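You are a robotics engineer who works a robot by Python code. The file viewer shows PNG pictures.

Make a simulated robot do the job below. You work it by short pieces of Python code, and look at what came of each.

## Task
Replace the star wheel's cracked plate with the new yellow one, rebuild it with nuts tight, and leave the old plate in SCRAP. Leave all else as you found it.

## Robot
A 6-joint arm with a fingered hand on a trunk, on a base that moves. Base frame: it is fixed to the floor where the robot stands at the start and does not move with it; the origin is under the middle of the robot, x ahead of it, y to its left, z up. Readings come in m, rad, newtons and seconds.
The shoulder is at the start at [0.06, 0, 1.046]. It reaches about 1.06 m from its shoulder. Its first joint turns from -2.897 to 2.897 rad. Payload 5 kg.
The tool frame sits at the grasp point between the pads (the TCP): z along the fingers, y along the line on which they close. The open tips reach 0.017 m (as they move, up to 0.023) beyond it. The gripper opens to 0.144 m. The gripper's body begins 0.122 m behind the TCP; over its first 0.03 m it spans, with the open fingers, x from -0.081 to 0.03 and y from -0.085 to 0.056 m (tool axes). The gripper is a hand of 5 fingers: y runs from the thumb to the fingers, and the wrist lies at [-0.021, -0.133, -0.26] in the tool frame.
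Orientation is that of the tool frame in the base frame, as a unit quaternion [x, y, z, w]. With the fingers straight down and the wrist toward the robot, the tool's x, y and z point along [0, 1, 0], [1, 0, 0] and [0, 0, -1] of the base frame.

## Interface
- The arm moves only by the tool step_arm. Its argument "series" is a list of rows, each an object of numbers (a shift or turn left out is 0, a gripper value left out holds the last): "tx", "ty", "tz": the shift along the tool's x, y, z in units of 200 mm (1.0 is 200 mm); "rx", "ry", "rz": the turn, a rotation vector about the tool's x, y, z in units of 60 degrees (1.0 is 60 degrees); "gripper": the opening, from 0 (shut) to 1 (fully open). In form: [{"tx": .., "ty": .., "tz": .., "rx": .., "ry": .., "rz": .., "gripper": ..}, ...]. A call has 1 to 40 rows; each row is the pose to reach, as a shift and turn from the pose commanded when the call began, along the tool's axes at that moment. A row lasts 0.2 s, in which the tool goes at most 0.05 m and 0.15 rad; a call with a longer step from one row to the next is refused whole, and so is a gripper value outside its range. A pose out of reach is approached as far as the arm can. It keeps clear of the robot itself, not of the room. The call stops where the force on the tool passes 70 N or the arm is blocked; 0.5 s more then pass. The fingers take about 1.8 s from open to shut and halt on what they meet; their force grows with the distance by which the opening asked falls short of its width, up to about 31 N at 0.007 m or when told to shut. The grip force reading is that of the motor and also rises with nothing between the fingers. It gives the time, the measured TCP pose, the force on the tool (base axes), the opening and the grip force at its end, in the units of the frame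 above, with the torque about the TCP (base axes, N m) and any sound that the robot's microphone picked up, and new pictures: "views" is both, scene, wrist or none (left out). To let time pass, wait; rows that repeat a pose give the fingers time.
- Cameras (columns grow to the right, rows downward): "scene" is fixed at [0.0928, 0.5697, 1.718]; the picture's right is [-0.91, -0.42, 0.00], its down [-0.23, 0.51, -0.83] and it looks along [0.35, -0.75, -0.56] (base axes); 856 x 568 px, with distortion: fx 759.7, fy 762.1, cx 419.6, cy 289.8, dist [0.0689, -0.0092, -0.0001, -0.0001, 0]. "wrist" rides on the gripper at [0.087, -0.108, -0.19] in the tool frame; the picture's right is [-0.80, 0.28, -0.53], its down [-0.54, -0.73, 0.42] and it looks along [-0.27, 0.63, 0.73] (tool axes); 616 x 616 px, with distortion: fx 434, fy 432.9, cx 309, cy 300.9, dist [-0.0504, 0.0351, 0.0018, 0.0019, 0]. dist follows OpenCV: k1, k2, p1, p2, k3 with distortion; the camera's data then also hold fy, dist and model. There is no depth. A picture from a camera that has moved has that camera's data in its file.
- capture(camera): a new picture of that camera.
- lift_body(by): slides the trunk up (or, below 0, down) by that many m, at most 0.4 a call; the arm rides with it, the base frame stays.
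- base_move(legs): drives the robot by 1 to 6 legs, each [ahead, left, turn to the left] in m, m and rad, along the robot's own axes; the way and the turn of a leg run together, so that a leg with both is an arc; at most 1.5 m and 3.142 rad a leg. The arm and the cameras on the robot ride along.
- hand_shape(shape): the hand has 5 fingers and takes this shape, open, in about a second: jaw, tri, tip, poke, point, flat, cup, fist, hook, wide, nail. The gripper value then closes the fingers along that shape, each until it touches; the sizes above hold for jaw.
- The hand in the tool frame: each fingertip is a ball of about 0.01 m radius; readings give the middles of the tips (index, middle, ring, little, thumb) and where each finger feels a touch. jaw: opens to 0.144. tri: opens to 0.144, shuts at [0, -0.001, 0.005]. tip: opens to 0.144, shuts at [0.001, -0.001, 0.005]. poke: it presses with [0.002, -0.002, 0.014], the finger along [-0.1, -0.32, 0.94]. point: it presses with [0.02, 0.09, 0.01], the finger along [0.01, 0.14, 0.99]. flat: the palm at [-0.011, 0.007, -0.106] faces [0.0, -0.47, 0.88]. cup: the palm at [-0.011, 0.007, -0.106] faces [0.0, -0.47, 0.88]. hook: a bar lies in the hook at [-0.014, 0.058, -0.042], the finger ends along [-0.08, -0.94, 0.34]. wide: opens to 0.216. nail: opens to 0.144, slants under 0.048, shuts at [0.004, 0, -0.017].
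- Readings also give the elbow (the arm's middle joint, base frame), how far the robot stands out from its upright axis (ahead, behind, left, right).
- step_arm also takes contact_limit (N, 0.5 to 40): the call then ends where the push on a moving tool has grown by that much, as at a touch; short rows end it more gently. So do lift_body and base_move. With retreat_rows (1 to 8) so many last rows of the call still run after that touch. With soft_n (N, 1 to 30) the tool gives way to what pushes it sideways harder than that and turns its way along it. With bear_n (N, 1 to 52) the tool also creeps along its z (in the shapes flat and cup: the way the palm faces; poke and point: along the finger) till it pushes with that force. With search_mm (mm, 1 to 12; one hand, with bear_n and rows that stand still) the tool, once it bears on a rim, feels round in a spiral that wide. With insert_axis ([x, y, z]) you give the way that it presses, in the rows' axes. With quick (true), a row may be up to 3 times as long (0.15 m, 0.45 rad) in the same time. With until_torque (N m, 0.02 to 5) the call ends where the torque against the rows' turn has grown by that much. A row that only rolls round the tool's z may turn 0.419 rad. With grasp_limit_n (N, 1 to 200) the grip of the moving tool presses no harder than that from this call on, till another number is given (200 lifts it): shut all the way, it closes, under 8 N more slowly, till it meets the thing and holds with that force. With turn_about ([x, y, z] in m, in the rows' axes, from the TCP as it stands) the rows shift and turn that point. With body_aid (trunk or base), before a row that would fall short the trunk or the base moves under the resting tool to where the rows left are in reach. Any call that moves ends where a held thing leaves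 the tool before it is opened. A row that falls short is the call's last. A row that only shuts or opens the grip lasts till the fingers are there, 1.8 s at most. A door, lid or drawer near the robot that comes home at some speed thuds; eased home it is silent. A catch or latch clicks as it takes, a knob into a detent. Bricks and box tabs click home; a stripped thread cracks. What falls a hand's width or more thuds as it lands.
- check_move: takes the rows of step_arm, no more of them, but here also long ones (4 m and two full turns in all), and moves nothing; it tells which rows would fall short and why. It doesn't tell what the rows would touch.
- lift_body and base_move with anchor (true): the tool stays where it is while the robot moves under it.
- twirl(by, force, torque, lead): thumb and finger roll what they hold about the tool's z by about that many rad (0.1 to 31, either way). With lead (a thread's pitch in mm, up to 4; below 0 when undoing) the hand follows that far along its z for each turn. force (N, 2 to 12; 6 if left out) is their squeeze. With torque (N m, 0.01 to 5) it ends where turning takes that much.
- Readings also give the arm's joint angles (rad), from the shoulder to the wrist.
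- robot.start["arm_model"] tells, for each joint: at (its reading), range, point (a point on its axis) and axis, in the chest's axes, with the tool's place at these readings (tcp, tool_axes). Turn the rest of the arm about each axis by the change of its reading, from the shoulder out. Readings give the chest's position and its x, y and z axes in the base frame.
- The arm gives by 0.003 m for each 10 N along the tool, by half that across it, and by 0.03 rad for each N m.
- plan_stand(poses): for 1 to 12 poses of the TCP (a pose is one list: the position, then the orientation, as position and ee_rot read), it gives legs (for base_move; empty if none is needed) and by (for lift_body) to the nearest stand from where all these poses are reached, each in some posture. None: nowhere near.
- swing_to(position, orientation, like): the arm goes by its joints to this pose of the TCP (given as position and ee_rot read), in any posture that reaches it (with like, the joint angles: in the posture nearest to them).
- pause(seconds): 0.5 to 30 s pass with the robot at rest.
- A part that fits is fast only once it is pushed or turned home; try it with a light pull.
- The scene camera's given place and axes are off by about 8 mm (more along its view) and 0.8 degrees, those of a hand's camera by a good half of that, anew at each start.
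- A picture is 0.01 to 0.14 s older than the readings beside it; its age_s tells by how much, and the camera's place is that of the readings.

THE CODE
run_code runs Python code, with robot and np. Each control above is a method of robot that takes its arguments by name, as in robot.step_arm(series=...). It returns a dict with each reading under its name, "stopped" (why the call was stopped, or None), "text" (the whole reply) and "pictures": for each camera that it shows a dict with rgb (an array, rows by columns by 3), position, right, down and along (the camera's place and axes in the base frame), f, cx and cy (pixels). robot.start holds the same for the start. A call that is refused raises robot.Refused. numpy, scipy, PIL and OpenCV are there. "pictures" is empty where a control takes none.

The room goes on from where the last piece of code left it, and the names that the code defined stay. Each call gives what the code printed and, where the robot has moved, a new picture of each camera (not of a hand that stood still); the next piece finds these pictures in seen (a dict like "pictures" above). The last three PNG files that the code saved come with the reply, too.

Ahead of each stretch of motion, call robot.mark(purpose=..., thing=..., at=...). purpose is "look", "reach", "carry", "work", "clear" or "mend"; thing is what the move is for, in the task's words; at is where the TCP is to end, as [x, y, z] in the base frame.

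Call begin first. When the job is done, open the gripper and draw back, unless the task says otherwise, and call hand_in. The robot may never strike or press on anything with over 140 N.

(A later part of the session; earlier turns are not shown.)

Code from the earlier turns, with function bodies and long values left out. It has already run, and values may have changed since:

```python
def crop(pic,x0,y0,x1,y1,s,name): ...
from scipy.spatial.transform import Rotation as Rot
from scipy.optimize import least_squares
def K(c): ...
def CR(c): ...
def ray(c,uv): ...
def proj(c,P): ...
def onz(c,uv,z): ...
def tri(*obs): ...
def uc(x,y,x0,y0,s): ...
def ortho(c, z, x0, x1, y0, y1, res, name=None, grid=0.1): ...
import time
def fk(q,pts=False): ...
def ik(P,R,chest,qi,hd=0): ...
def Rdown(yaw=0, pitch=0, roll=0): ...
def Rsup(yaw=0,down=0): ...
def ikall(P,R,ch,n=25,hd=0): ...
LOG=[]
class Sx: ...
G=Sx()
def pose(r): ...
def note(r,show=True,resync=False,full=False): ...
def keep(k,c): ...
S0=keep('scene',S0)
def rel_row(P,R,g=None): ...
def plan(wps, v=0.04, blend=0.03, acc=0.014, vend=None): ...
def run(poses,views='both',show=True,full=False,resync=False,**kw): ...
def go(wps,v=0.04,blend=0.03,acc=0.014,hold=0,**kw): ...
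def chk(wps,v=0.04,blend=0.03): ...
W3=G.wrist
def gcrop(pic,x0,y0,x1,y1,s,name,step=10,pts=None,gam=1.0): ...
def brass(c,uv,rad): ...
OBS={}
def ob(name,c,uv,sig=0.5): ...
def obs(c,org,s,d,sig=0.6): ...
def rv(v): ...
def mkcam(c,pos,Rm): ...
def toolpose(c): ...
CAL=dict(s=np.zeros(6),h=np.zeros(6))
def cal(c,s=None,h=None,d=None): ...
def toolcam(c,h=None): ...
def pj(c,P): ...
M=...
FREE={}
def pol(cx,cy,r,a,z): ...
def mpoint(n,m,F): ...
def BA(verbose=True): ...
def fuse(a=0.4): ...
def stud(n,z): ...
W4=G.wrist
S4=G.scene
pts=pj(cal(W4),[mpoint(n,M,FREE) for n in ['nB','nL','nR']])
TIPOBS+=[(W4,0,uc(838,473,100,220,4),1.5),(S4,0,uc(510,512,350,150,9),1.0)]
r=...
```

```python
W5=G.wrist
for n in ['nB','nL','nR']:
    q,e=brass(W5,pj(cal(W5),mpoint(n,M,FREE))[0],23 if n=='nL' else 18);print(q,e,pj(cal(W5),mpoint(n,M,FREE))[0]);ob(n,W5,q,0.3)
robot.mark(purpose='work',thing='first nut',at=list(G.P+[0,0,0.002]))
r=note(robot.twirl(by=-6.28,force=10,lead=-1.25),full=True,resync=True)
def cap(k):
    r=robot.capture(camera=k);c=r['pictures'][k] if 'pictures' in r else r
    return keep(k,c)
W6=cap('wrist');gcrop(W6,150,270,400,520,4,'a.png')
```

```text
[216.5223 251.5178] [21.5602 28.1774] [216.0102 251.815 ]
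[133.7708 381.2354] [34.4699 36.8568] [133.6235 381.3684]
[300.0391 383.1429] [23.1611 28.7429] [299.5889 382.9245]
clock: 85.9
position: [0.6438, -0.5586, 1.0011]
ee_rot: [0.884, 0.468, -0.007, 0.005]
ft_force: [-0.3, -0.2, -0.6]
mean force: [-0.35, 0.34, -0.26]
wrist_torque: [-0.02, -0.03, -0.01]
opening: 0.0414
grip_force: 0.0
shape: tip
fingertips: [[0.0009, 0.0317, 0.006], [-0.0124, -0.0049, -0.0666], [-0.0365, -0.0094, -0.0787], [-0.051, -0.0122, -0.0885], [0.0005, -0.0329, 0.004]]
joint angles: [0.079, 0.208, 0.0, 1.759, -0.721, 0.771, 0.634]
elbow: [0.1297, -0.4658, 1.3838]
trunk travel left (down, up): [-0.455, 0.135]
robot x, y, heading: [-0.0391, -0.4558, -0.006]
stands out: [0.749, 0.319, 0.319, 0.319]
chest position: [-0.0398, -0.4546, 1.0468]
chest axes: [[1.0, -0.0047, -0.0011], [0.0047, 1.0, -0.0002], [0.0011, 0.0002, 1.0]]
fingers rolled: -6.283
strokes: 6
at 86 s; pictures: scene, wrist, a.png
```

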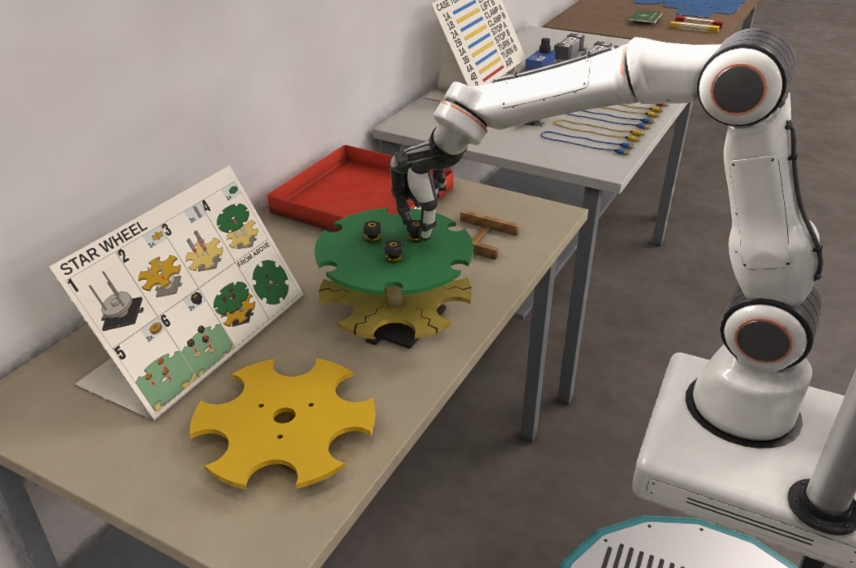

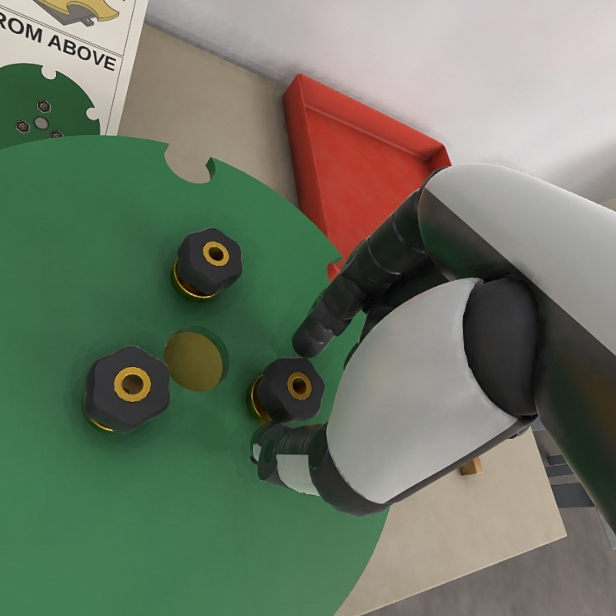

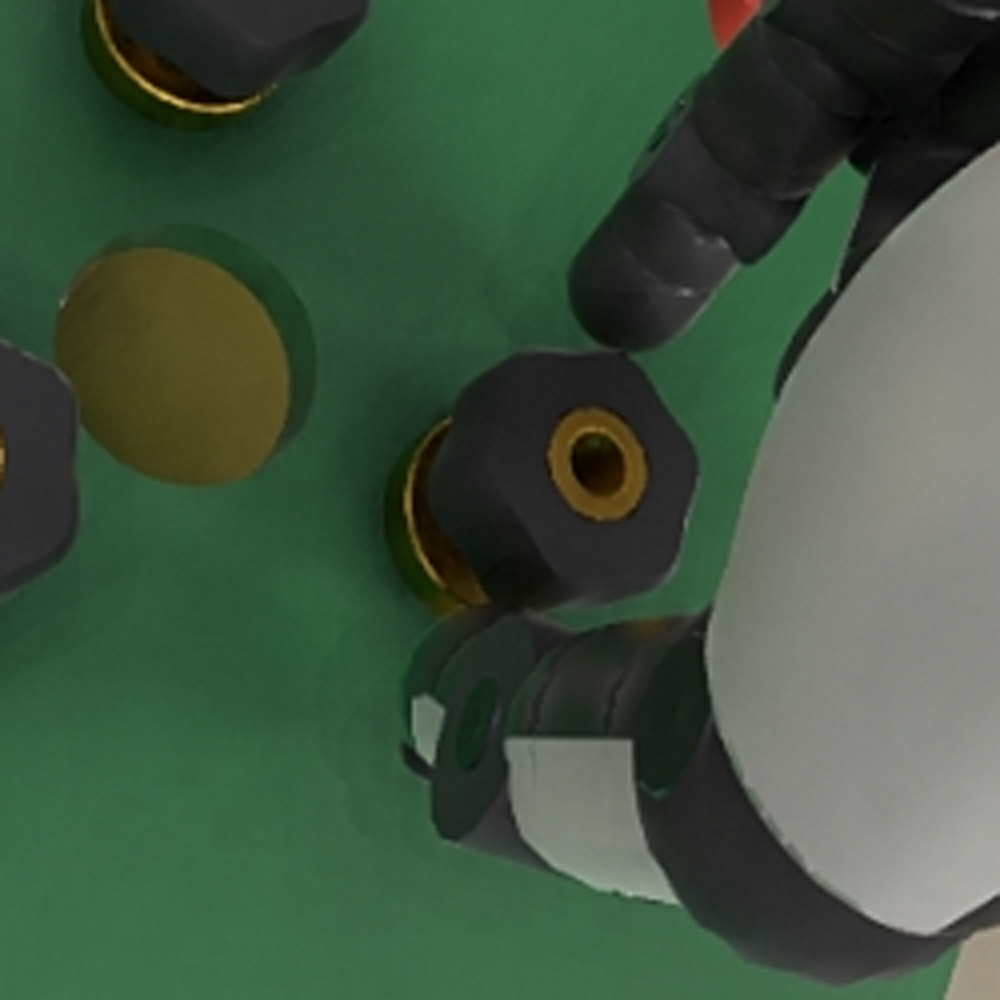

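```python
def rise(c,n,others,rads=None):
    cc=cal(c);off=[]
    def rad(P): return int(0.0075*434/np.linalg.norm(P-cc['position'])*1.35+2)
    for o in others:
        P=mpoint(o,M,FREE);u=pj(cc,P)[0];off.append(brass(c,u,rad(P))[0]-u)
    o=np.mean(off,0) if off else np.zeros(2);P=mpoint(n,M,FREE)
    q=brass(c,pj(cc,P)[0]+o,rad(P)+3)[0];q=brass(c,q,rad(P))[0]
    s=least_squares(lambda z:pj(cc,P+[0,0,z[0]])[0]+o-q,[0.]);print('off',off,'rise mm',s.x*1e3,'res',s.fun)
rise(W5,'nR',['nB','nL']);rise(W6,'nR',['nB','nL'])
print(W5['tp'][0],W6['tp'][0],Rot.from_matrix(W6['tp'][1]@W5['tp'][1].T).as_rotvec())
print(LOG[-1]['text'])
ortho(cal(W6),M['zn']+.001,0.61,0.75,-0.59,-0.44,0.00015,'a.png',grid=0.01);
```

```text
off [array([ 0.515 , -0.3093]), array([ 0.1564, -0.1318])] rise mm [-0.0895] res [-0.197  -0.3717]
off [array([ 3.1117, -0.426 ]), array([ 3.6105, -1.0154])] rise mm [0.4086] res [-0.0077 -0.0155]
[ 0.6421 -0.5569  0.9996] [ 0.6435 -0.5592  1.0009] [-0.0167  0.0091  0.0005]
clock: 85.9
position: [0.6438, -0.5586, 1.0011]
ee_rot: [0.884, 0.468, -0.007, 0.005]
ft_force: [-0.3, -0.2, -0.6]
mean force: [-0.35, 0.34, -0.26]
wrist_torque: [-0.02, -0.03, -0.01]
opening: 0.0414
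grip_force: 0.0
shape: tip
fingertips: [[0.0009, 0.0317, 0.006], [-0.0124, -0.0049, -0.0666], [-0.0365, -0.0094, -0.0787], [-0.051, -0.0122, -0.0885], [0.0005, -0.0329, 0.004]]
joint angles: [0.079, 0.208, 0.0, 1.759, -0.721, 0.771, 0.634]
elbow: [0.1297, -0.4658, 1.3838]
trunk travel left (down, up): [-0.455, 0.135]
robot x, y, heading: [-0.0391, -0.4558, -0.006]
stands out: [0.749, 0.319, 0.319, 0.319]
chest position: [-0.0398, -0.4546, 1.0468]
chest axes: [[1.0, -0.0047, -0.0011], [0.0047, 1.0, -0.0002], [0.0011, 0.0002, 1.0]]
fingers rolled: -6.283
strokes: 6
at 86 s; pictures: a.png
```

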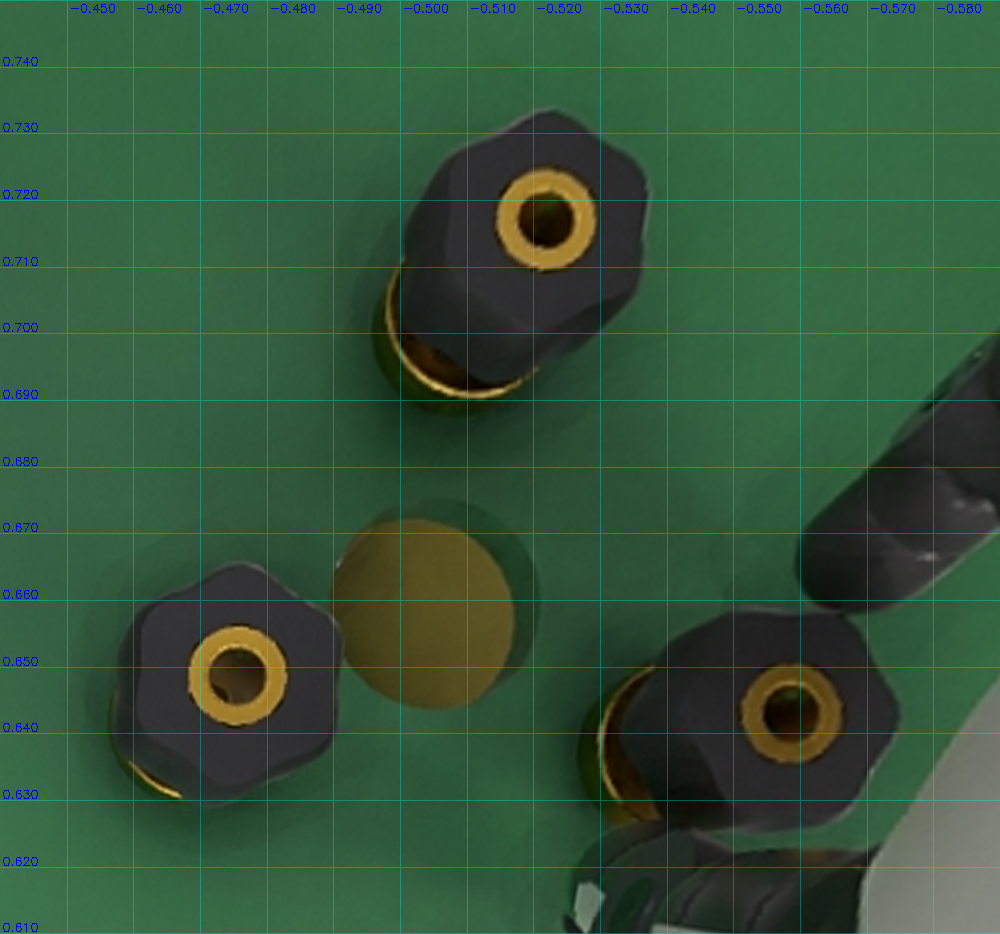

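```python
r=note(robot.twirl(by=-31,force=8,lead=-1.25),full=True,resync=True)
W7=cap('wrist');gcrop(W7,150,270,400,520,4,'a.png')
rise(W7,'nR',['nB','nL'])
```

```text
clock: 155.2
position: [0.643, -0.5561, 1.0021]
ee_rot: [0.882, 0.47, -0.01, 0.015]
ft_force: [0.0, 0.2, -0.3]
mean force: [0.25, -0.24, -0.21]
wrist_torque: [0.0, 0.01, 0.03]
opening: 0.0339
grip_force: 0.1
shape: tip
fingertips: [[0.0008, 0.0278, 0.0065], [-0.0121, -0.0058, -0.0666], [-0.0365, -0.0094, -0.0787], [-0.0523, -0.0123, -0.0881], [-0.0005, -0.0295, 0.0042]]
joint angles: [0.066, 0.204, 0.0, 1.768, -0.761, 0.771, 0.668]
elbow: [0.1279, -0.4607, 1.3845]
trunk travel left (down, up): [-0.455, 0.135]
robot x, y, heading: [-0.0391, -0.4558, -0.006]
stands out: [0.747, 0.319, 0.319, 0.319]
chest position: [-0.0398, -0.4546, 1.0468]
chest axes: [[1.0, -0.0047, -0.0011], [0.0047, 1.0, -0.0002], [0.0011, 0.0002, 1.0]]
fingers rolled: -6.283
strokes: 6
off [array([ 1.5812, -1.9469]), array([ 1.6338, -2.4199])] rise mm [2.1733] res [-0.1855 -0.3866]
at 155 s; pictures: scene, wrist, a.png
```

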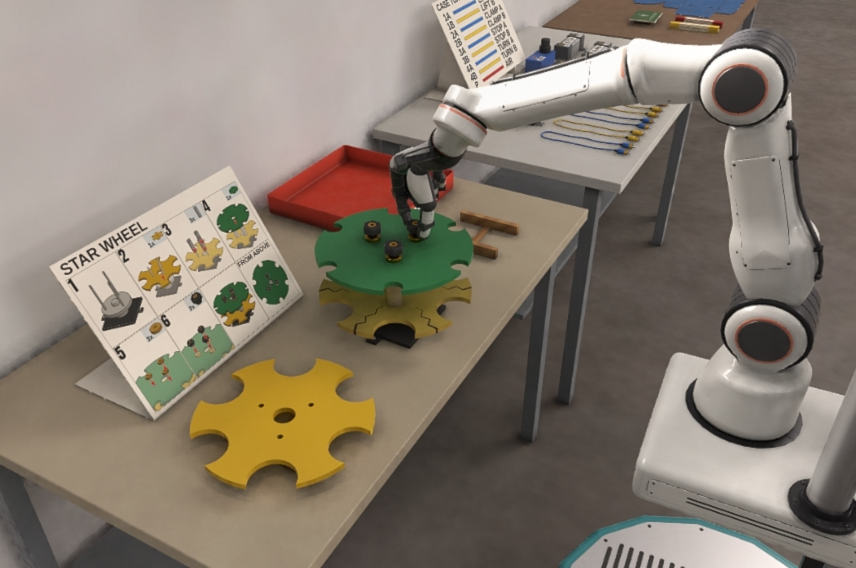

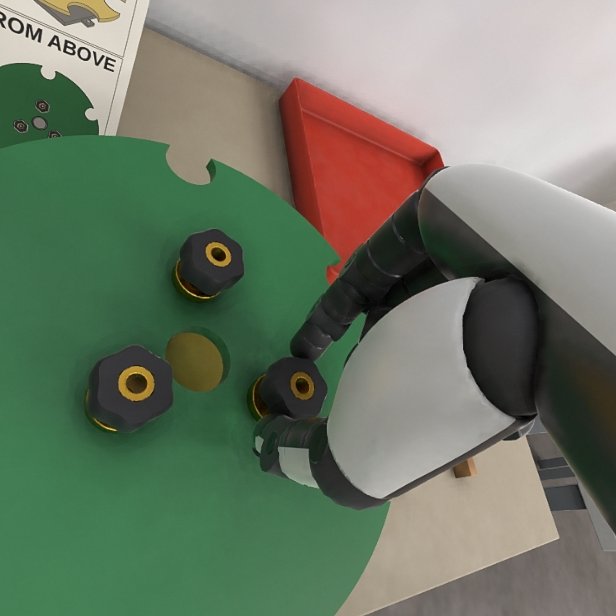

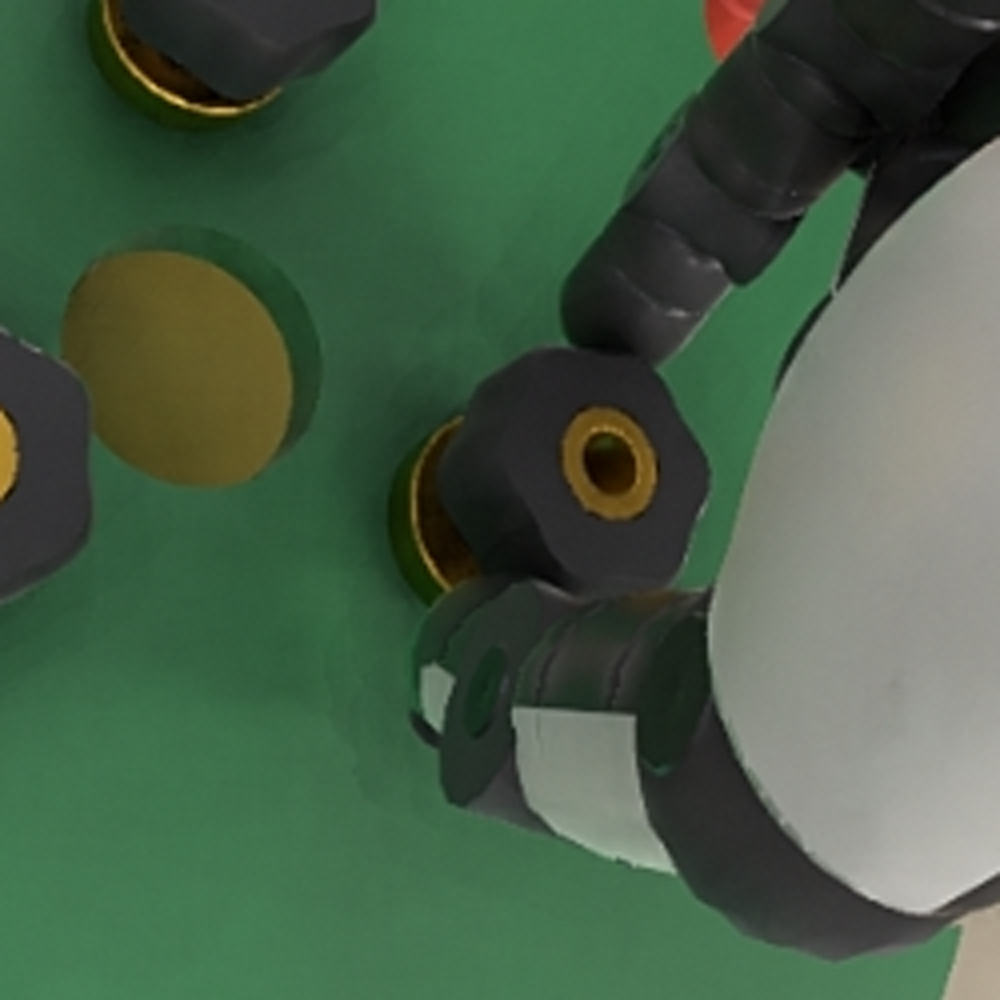

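```python
def tilt(R): return np.degrees(np.arccos(np.clip(-R[2,2],-1,1)))
def level(n,yaw,z=None):
    P=stud(n,G.P[2] if z is None else z);return run([(P,Rdown(yaw))],views=None,show=False)
t0=time.time()
for i in range(3):
    if tilt(G.R)>1.5 or np.linalg.norm((G.P-stud('nR',0))[:2])>0.0025: level('nR',-34)
    r=note(robot.twirl(by=-31,force=8,lead=-1.25),resync=True);print('tilt',tilt(G.R),time.time()-t0)
    if r['stopped'] or r['grip_force']>1: break
print(r['text'])
W7=cap('wrist');gcrop(W7,150,270,400,520,4,'a.png')
rise(W7,'nR',['nB','nL'])
```

```text
t226.7 P [ 0.6421 -0.5581  1.002 ] dP(mm) [0. 0. 0.] dR(mrad) [0. 0. 0.] F [0.0, -0.9, -0.1] T [0.0, -0.02, 0.0] op 0.0386 gf 0.1 stop None
    {'mean force': [0.21, 0.19, -0.02], 'fingers rolled': -6.283, 'strokes': 6}
tilt 1.393587404626359 53.78383541107178
t271.7 P [ 0.6427 -0.5571  1.0106] dP(mm) [0. 0. 0.] dR(mrad) [0. 0. 0.] F [0.4, -0.3, -0.5] T [0.01, 0.0, 0.0] op 0.0279 gf 8.4 stop it has come off its thread and is still held
    {'touch': [[0.001, 0.0165, 0.0041], None, None, None, [-0.0008, -0.0165, 0.0042]], 'fingers rolled': -8.203, 'strokes': 4}
tilt 0.8101861179606158 83.69851088523865
clock: 271.7
position: [0.6427, -0.5571, 1.0106]
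ee_rot: [0.119, 0.993, -0.007, -0.001]
ft_force: [0.4, -0.3, -0.5]
wrist_torque: [0.01, 0.0, 0.0]
opening: 0.0279
grip_force: 8.4
shape: tip
fingertips: [[-0.0005, 0.0239, 0.0061], [-0.0124, -0.0033, -0.0828], [-0.0364, -0.0054, -0.093], [-0.0524, -0.0084, -0.0999], [-0.0005, -0.0244, 0.0043]]
touch: [[0.001, 0.0165, 0.0041], -, -, -, [-0.0008, -0.0165, 0.0042]]
joint angles: [0.36, 0.646, 0.0, 1.098, 0.058, 1.817, -2.346]
elbow: [0.2493, -0.5453, 1.3031]
trunk travel left (down, up): [-0.455, 0.135]
robot x, y, heading: [-0.0391, -0.4558, -0.006]
stands out: [0.779, 0.319, 0.319, 0.319]
chest position: [-0.0404, -0.4543, 1.0454]
chest axes: [[1.0, -0.0047, -0.0015], [0.0047, 1.0, 0.0002], [0.0015, -0.0002, 1.0]]
fingers rolled: -8.203
strokes: 4
stopped: it has come off its thread and is still held
off [array([ 2.6955, -3.8763]), array([-0.4219, -0.6659])] rise mm [9.9545] res [-0.2062 -0.4086]
at 272 s; pictures: scene, wrist, a.png
```

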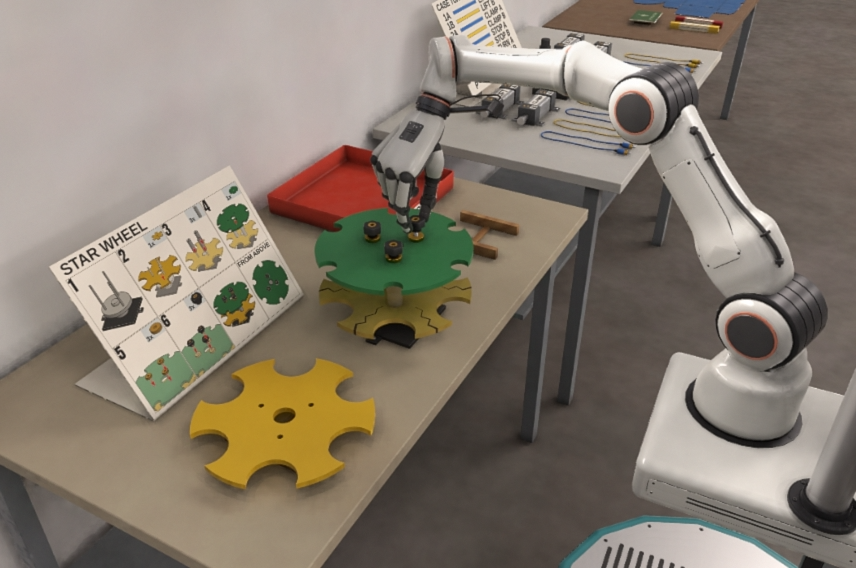

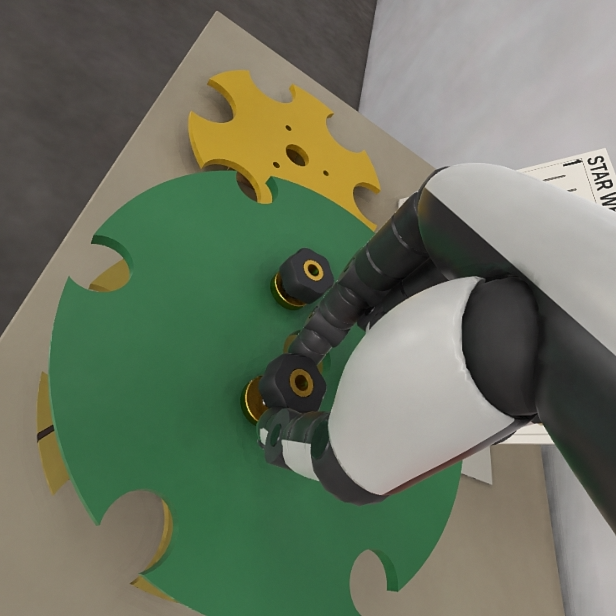

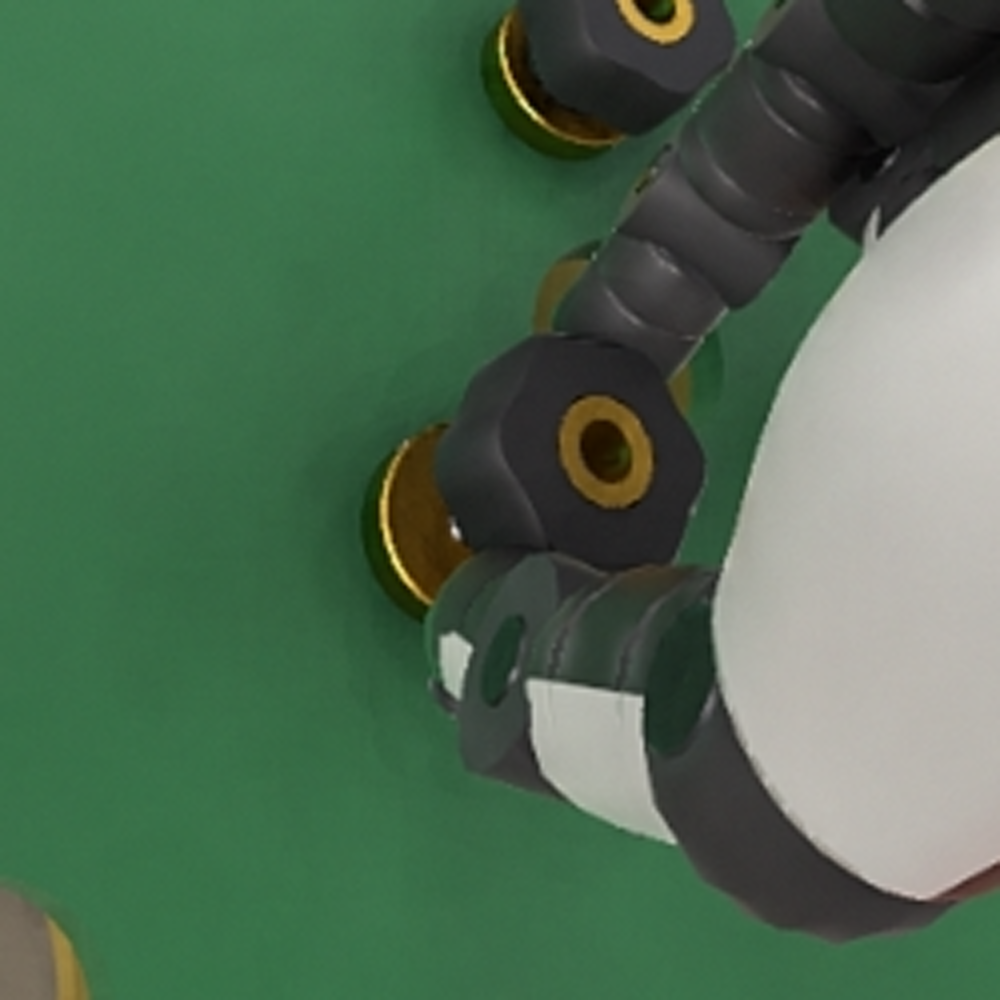

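```python
cc=cal(W7)
names=['nL','yc','yh1','yh2','yh3','g2-','g2+','g3-','g3+','g4-','g4+','g5-','g5+','yt2','yt3','yt4','yt5','yt6','yt7']
pts=pj(cc,[mpoint(n,M,FREE) for n in names]);print(dict(zip(names,np.round(pts,1))))
gcrop(W7,170,50,400,300,5,'a.png',pts=pts)
gcrop(W7,40,200,420,616,3,'b.png',pts=pts)
ortho(cal(S0),0.801,0.35,1.2,-1.25,0.2,0.001,'c.png');
```

```text
{'nL': array([313.4, 270.5]), 'yc': array([296.4, 154.7]), 'yh1': array([324.9, 172.8]), 'yh2': array([275.4, 164.6]), 'yh3': array([287.3, 127.6]), 'g2-': array([271. , 176.4]), 'g2+': array([236.3, 171.4]), 'g3-': array([ 93.9, 235.4]), 'g3+': array([ 68.5, 277.8]), 'g4-': array([ 99.3, 524.3]), 'g4+': array([144.9, 575.8]), 'g5-': array([360.2, 615.7]), 'g5+': array([397.9, 590.6]), 'yt2': array([245.7, 214.1]), 'yt3': array([203.1, 163.2]), 'yt4': array([190.1, 110.6]), 'yt5': array([208.5,  78.2]), 'yt6': array([247.6,  69.9]), 'yt7': array([291.2,  83.2])}
at 272 s; pictures: a.png, b.png, c.png
```

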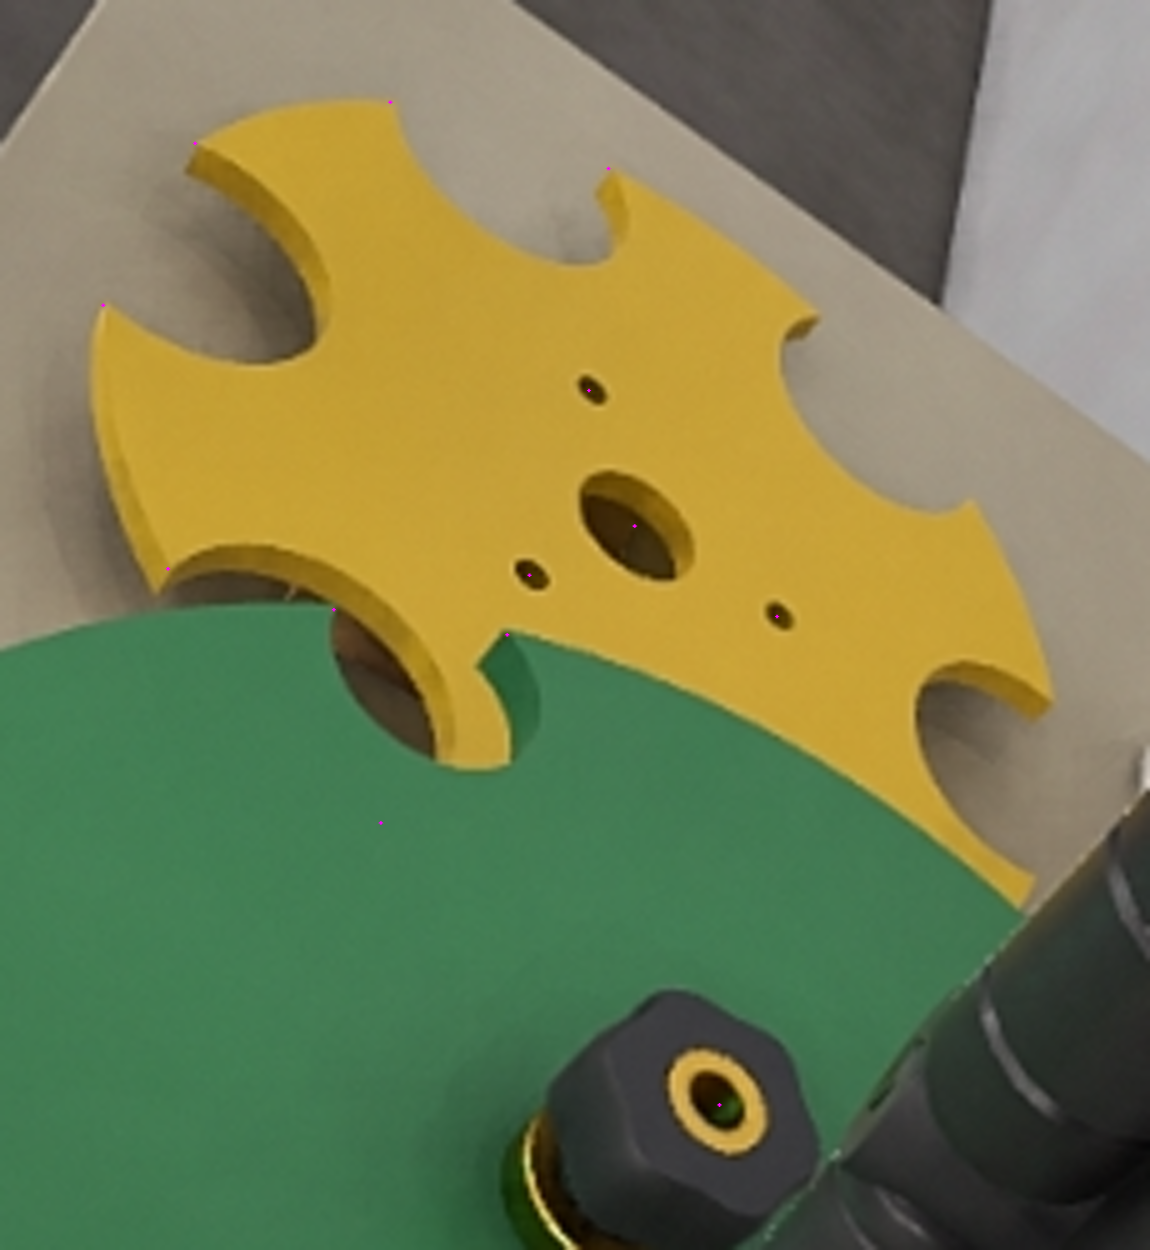

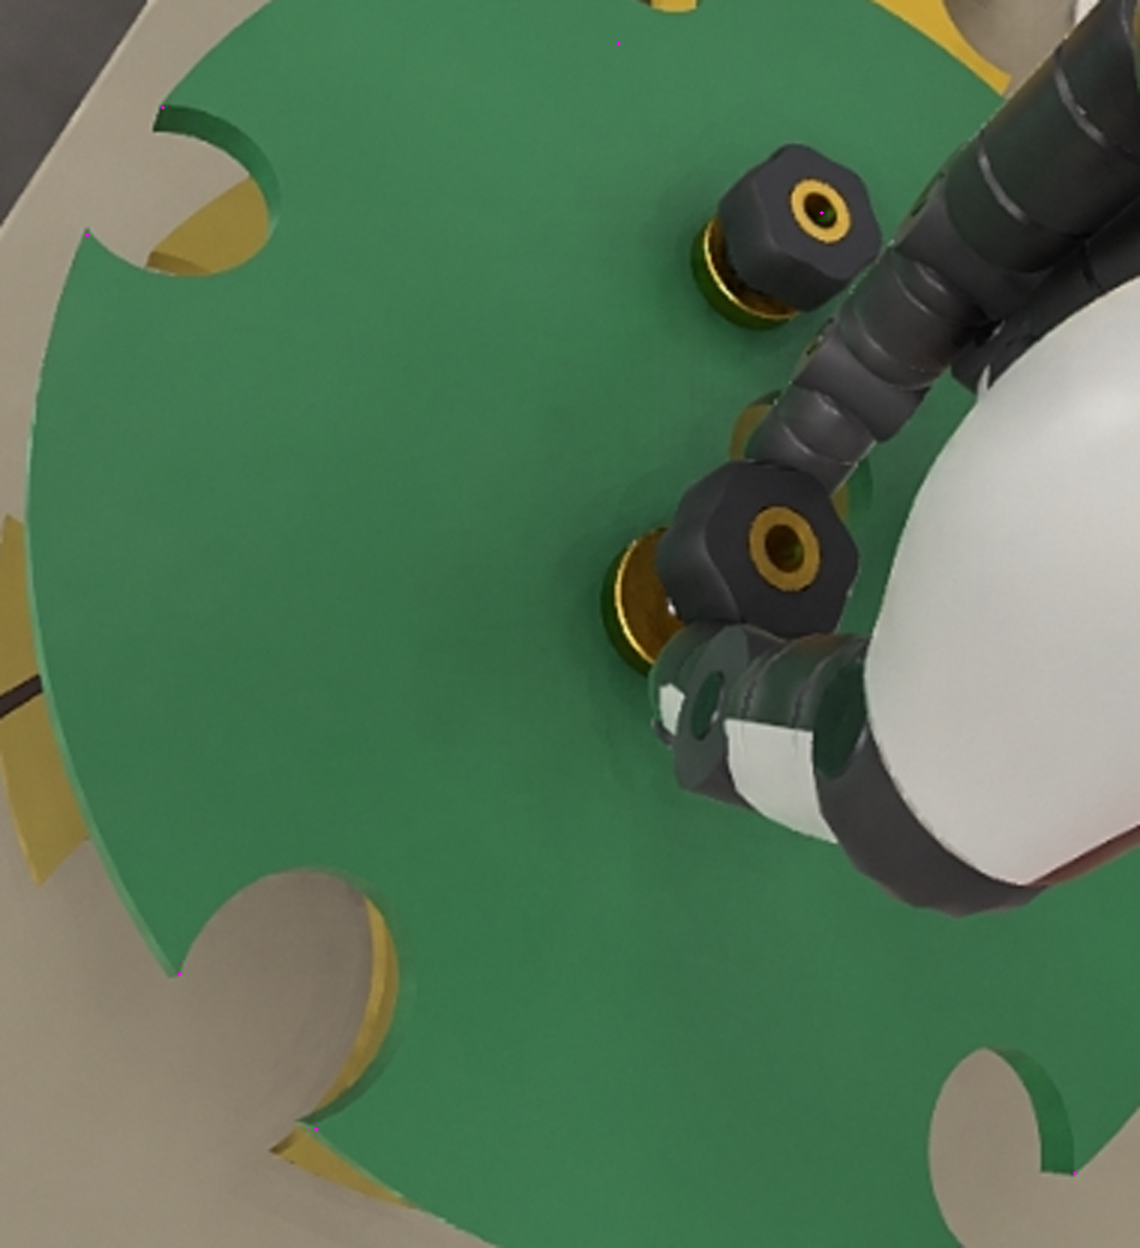

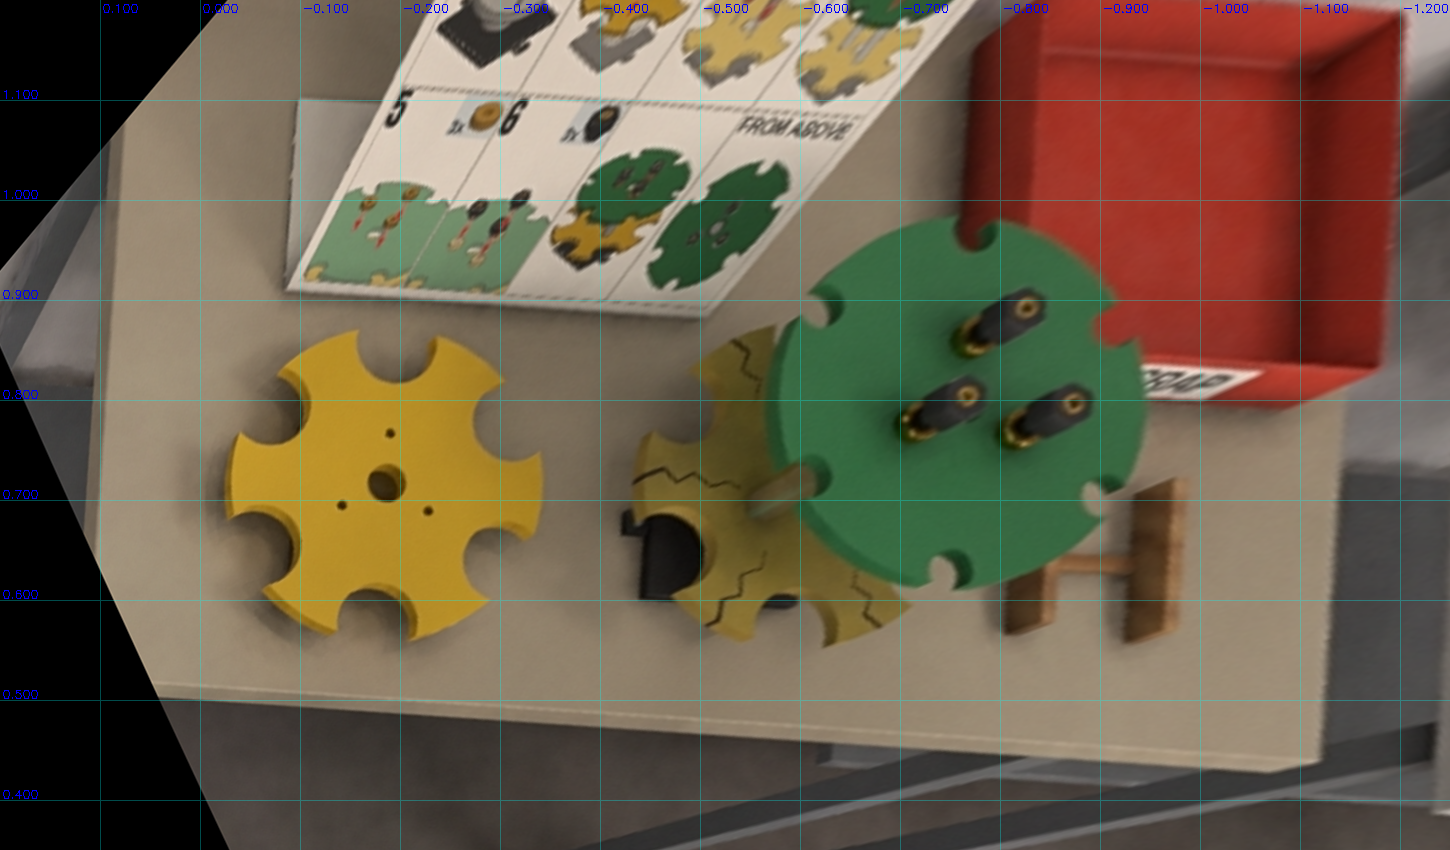

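```python
obs(W7,(170,50),5,{'yh1':(779,616),'yh2':(532,574),'yh3':(592,390),'yc':(637,525),'yt3':(169,568),'yt4':(105,305),'yt5':(198,143),'yt6':(392,102),'yt7':(613,169),'yt8':(820,317),'yt9':(973,501),'yt10':(1054,702),'g2-':(507,631),'g2+':(333,604)},0.5)
obs(W7,(40,200),3,{'g3-':(163,104),'g3+':(87,229),'g5+':(1075,1174)},0.6)
ob('nL',W7,brass(W7,(313.4,270.5),17)[0],0.3)
BA(False);print({k:round(v,4) for k,v in M.items()},CAL)
ZT=0.801
NUTP={'nR':(0.502,-0.755),'nL':(0.505,-0.71),'nB':(0.508,-0.665)}
x,y=NUTP['nR']
wp=[(G.P+[0,0,0.05],G.R),((x,y,1.04),Rdown(-30)),((x,y,0.845),)]
chk(wp)
robot.mark(purpose='carry',thing='first nut',at=[x,y,0.825])
r=go([(G.P+[0,0,0.02],G.R)]+wp,v=0.045,blend=0.05);fuse()
gcrop(G.wrist,150,270,400,520,4,'a.png')
```

```text
{'cx': np.float64(0.6692), 'cy': np.float64(-0.517), 'th': np.float64(-0.0692), 'rb': np.float64(0.0478), 'zn': np.float64(1.0024), 'zg': np.float64(0.9701), 'Rg': np.float64(0.1494), 'ag': np.float64(0.1029), 'zo': np.float64(0.8701), 'Ry': np.float64(0.1496), 'ay': np.float64(0.257), 'nx': np.float64(0.6935), 'ny': np.float64(-0.1584), 'nth': np.float64(-0.068), 'zy': np.float64(0.8354)} {'s': array([-0.0004,  0.0027,  0.0019,  0.0149, -0.0002,  0.0118]), 'h': array([-0.006 ,  0.0008,  0.0018,  0.0033, -0.0075, -0.0041])}
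every row is in reach
fingertips at the last pose, as now bent (base frame): [[0.523, -0.766, 0.838], [0.495, -0.763, 0.927], [0.48, -0.782, 0.937], [0.47, -0.795, 0.944], [0.483, -0.742, 0.84]]
t277.4 P [ 0.5027 -0.7537  0.8436] dP(mm) [ 0.7  1.3 -1.4] dR(mrad) [ 2.7 -0.7 -2.7] F [-0.3, 0.0, 0.2] T [0.01, 0.02, 0.01] op 0.0261 gf 5.8 stop None
    {'touch': [[0.0009, 0.0149, 0.0057], None, None, None, [-0.0005, -0.0164, 0.0039]], "joints allow a turn about the tool's z of": [0.0, 0.0]}
at 277 s; pictures: scene, wrist, a.png
```

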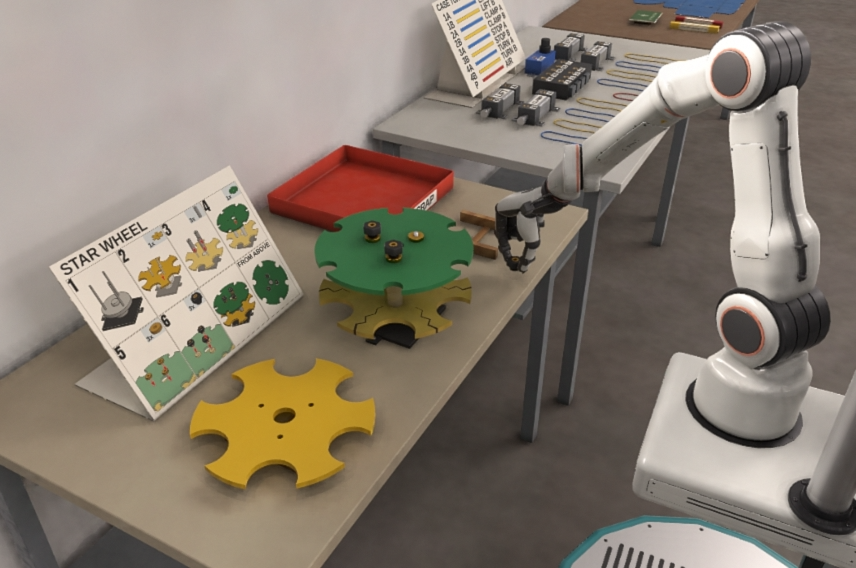

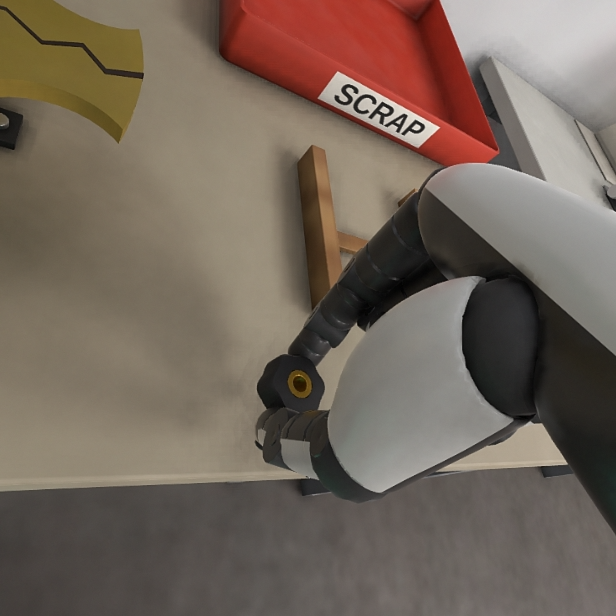

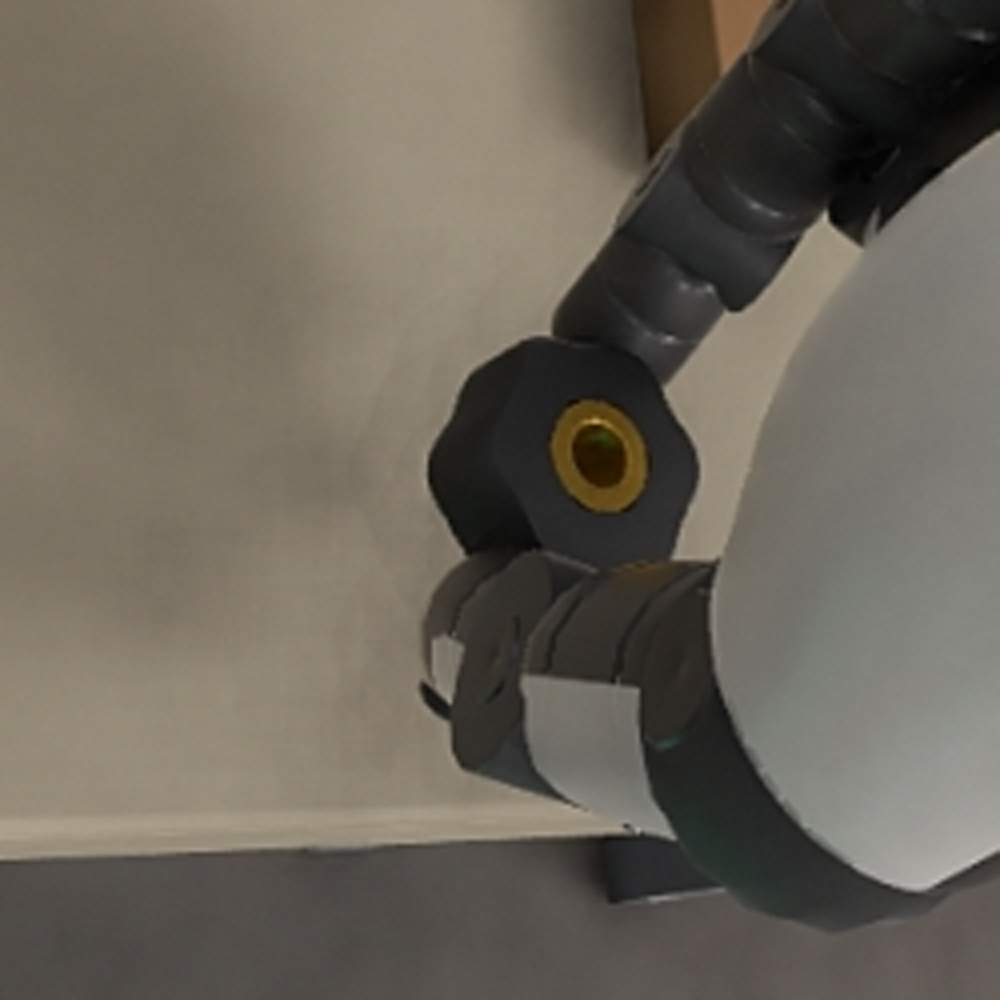

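```python
print(r['joint angles'])
def down_to(z,lim=2.0,step=0.002,fast=None,**kw):
    ps=[];zz=G.P[2]
    while zz>z+1e-6:
        st=0.005 if (fast is not None and zz-0.005>=fast) else step
        zz=max(z,zz-st);ps.append((np.r_[G.P[:2],zz],G.R))
    return run(ps,contact_limit=lim,**kw)
r=down_to(0.819,lim=2,step=0.0015,fast=0.829,full=True)
gcrop(G.wrist,150,270,400,520,4,'a.png');gcrop(G.scene,470,220,560,310,10,'b.png')
```

```text
[0.609, 0.258, 0.0, 2.131, 0.428, 0.143, -0.565]
clock: 280.0
position: [0.5049, -0.7533, 0.8217]
ee_rot: [0.867, 0.499, 0.0, -0.001]
ft_force: [-0.5, -0.5, -0.1]
wrist_torque: [-0.01, -0.01, -0.02]
opening: 0.0274
grip_force: 5.9
shape: tip
fingertips: [[-0.0005, 0.0239, 0.0061], [-0.0124, -0.0033, -0.0828], [-0.0364, -0.0054, -0.093], [-0.0524, -0.0084, -0.0999], [-0.0003, -0.0258, 0.0043]]
touch: [[0.0004, 0.0152, 0.0056], -, -, -, [-0.0006, -0.0155, 0.0034]]
joint angles: [0.606, 0.305, 0.0, 2.14, 0.757, 0.087, -0.867]
elbow: [0.133, -0.5361, 1.3708]
joints allow a turn about the tool's z of: [0.0, 0.0]
trunk travel left (down, up): [-0.455, 0.135]
robot x, y, heading: [-0.0391, -0.4558, -0.006]
stands out: [0.607, 0.319, 0.319, 0.39]
chest position: [-0.0394, -0.4535, 1.0467]
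chest axes: [[1.0, -0.0047, -0.0008], [0.0047, 1.0, 0.0004], [0.0008, -0.0004, 1.0]]
stopped in row 10: the force on the tool changed by as much as was asked; the commanded pose now lies on the row's line, as far along as the tool got
at 280 s; pictures: scene, wrist, a.png, b.png
```

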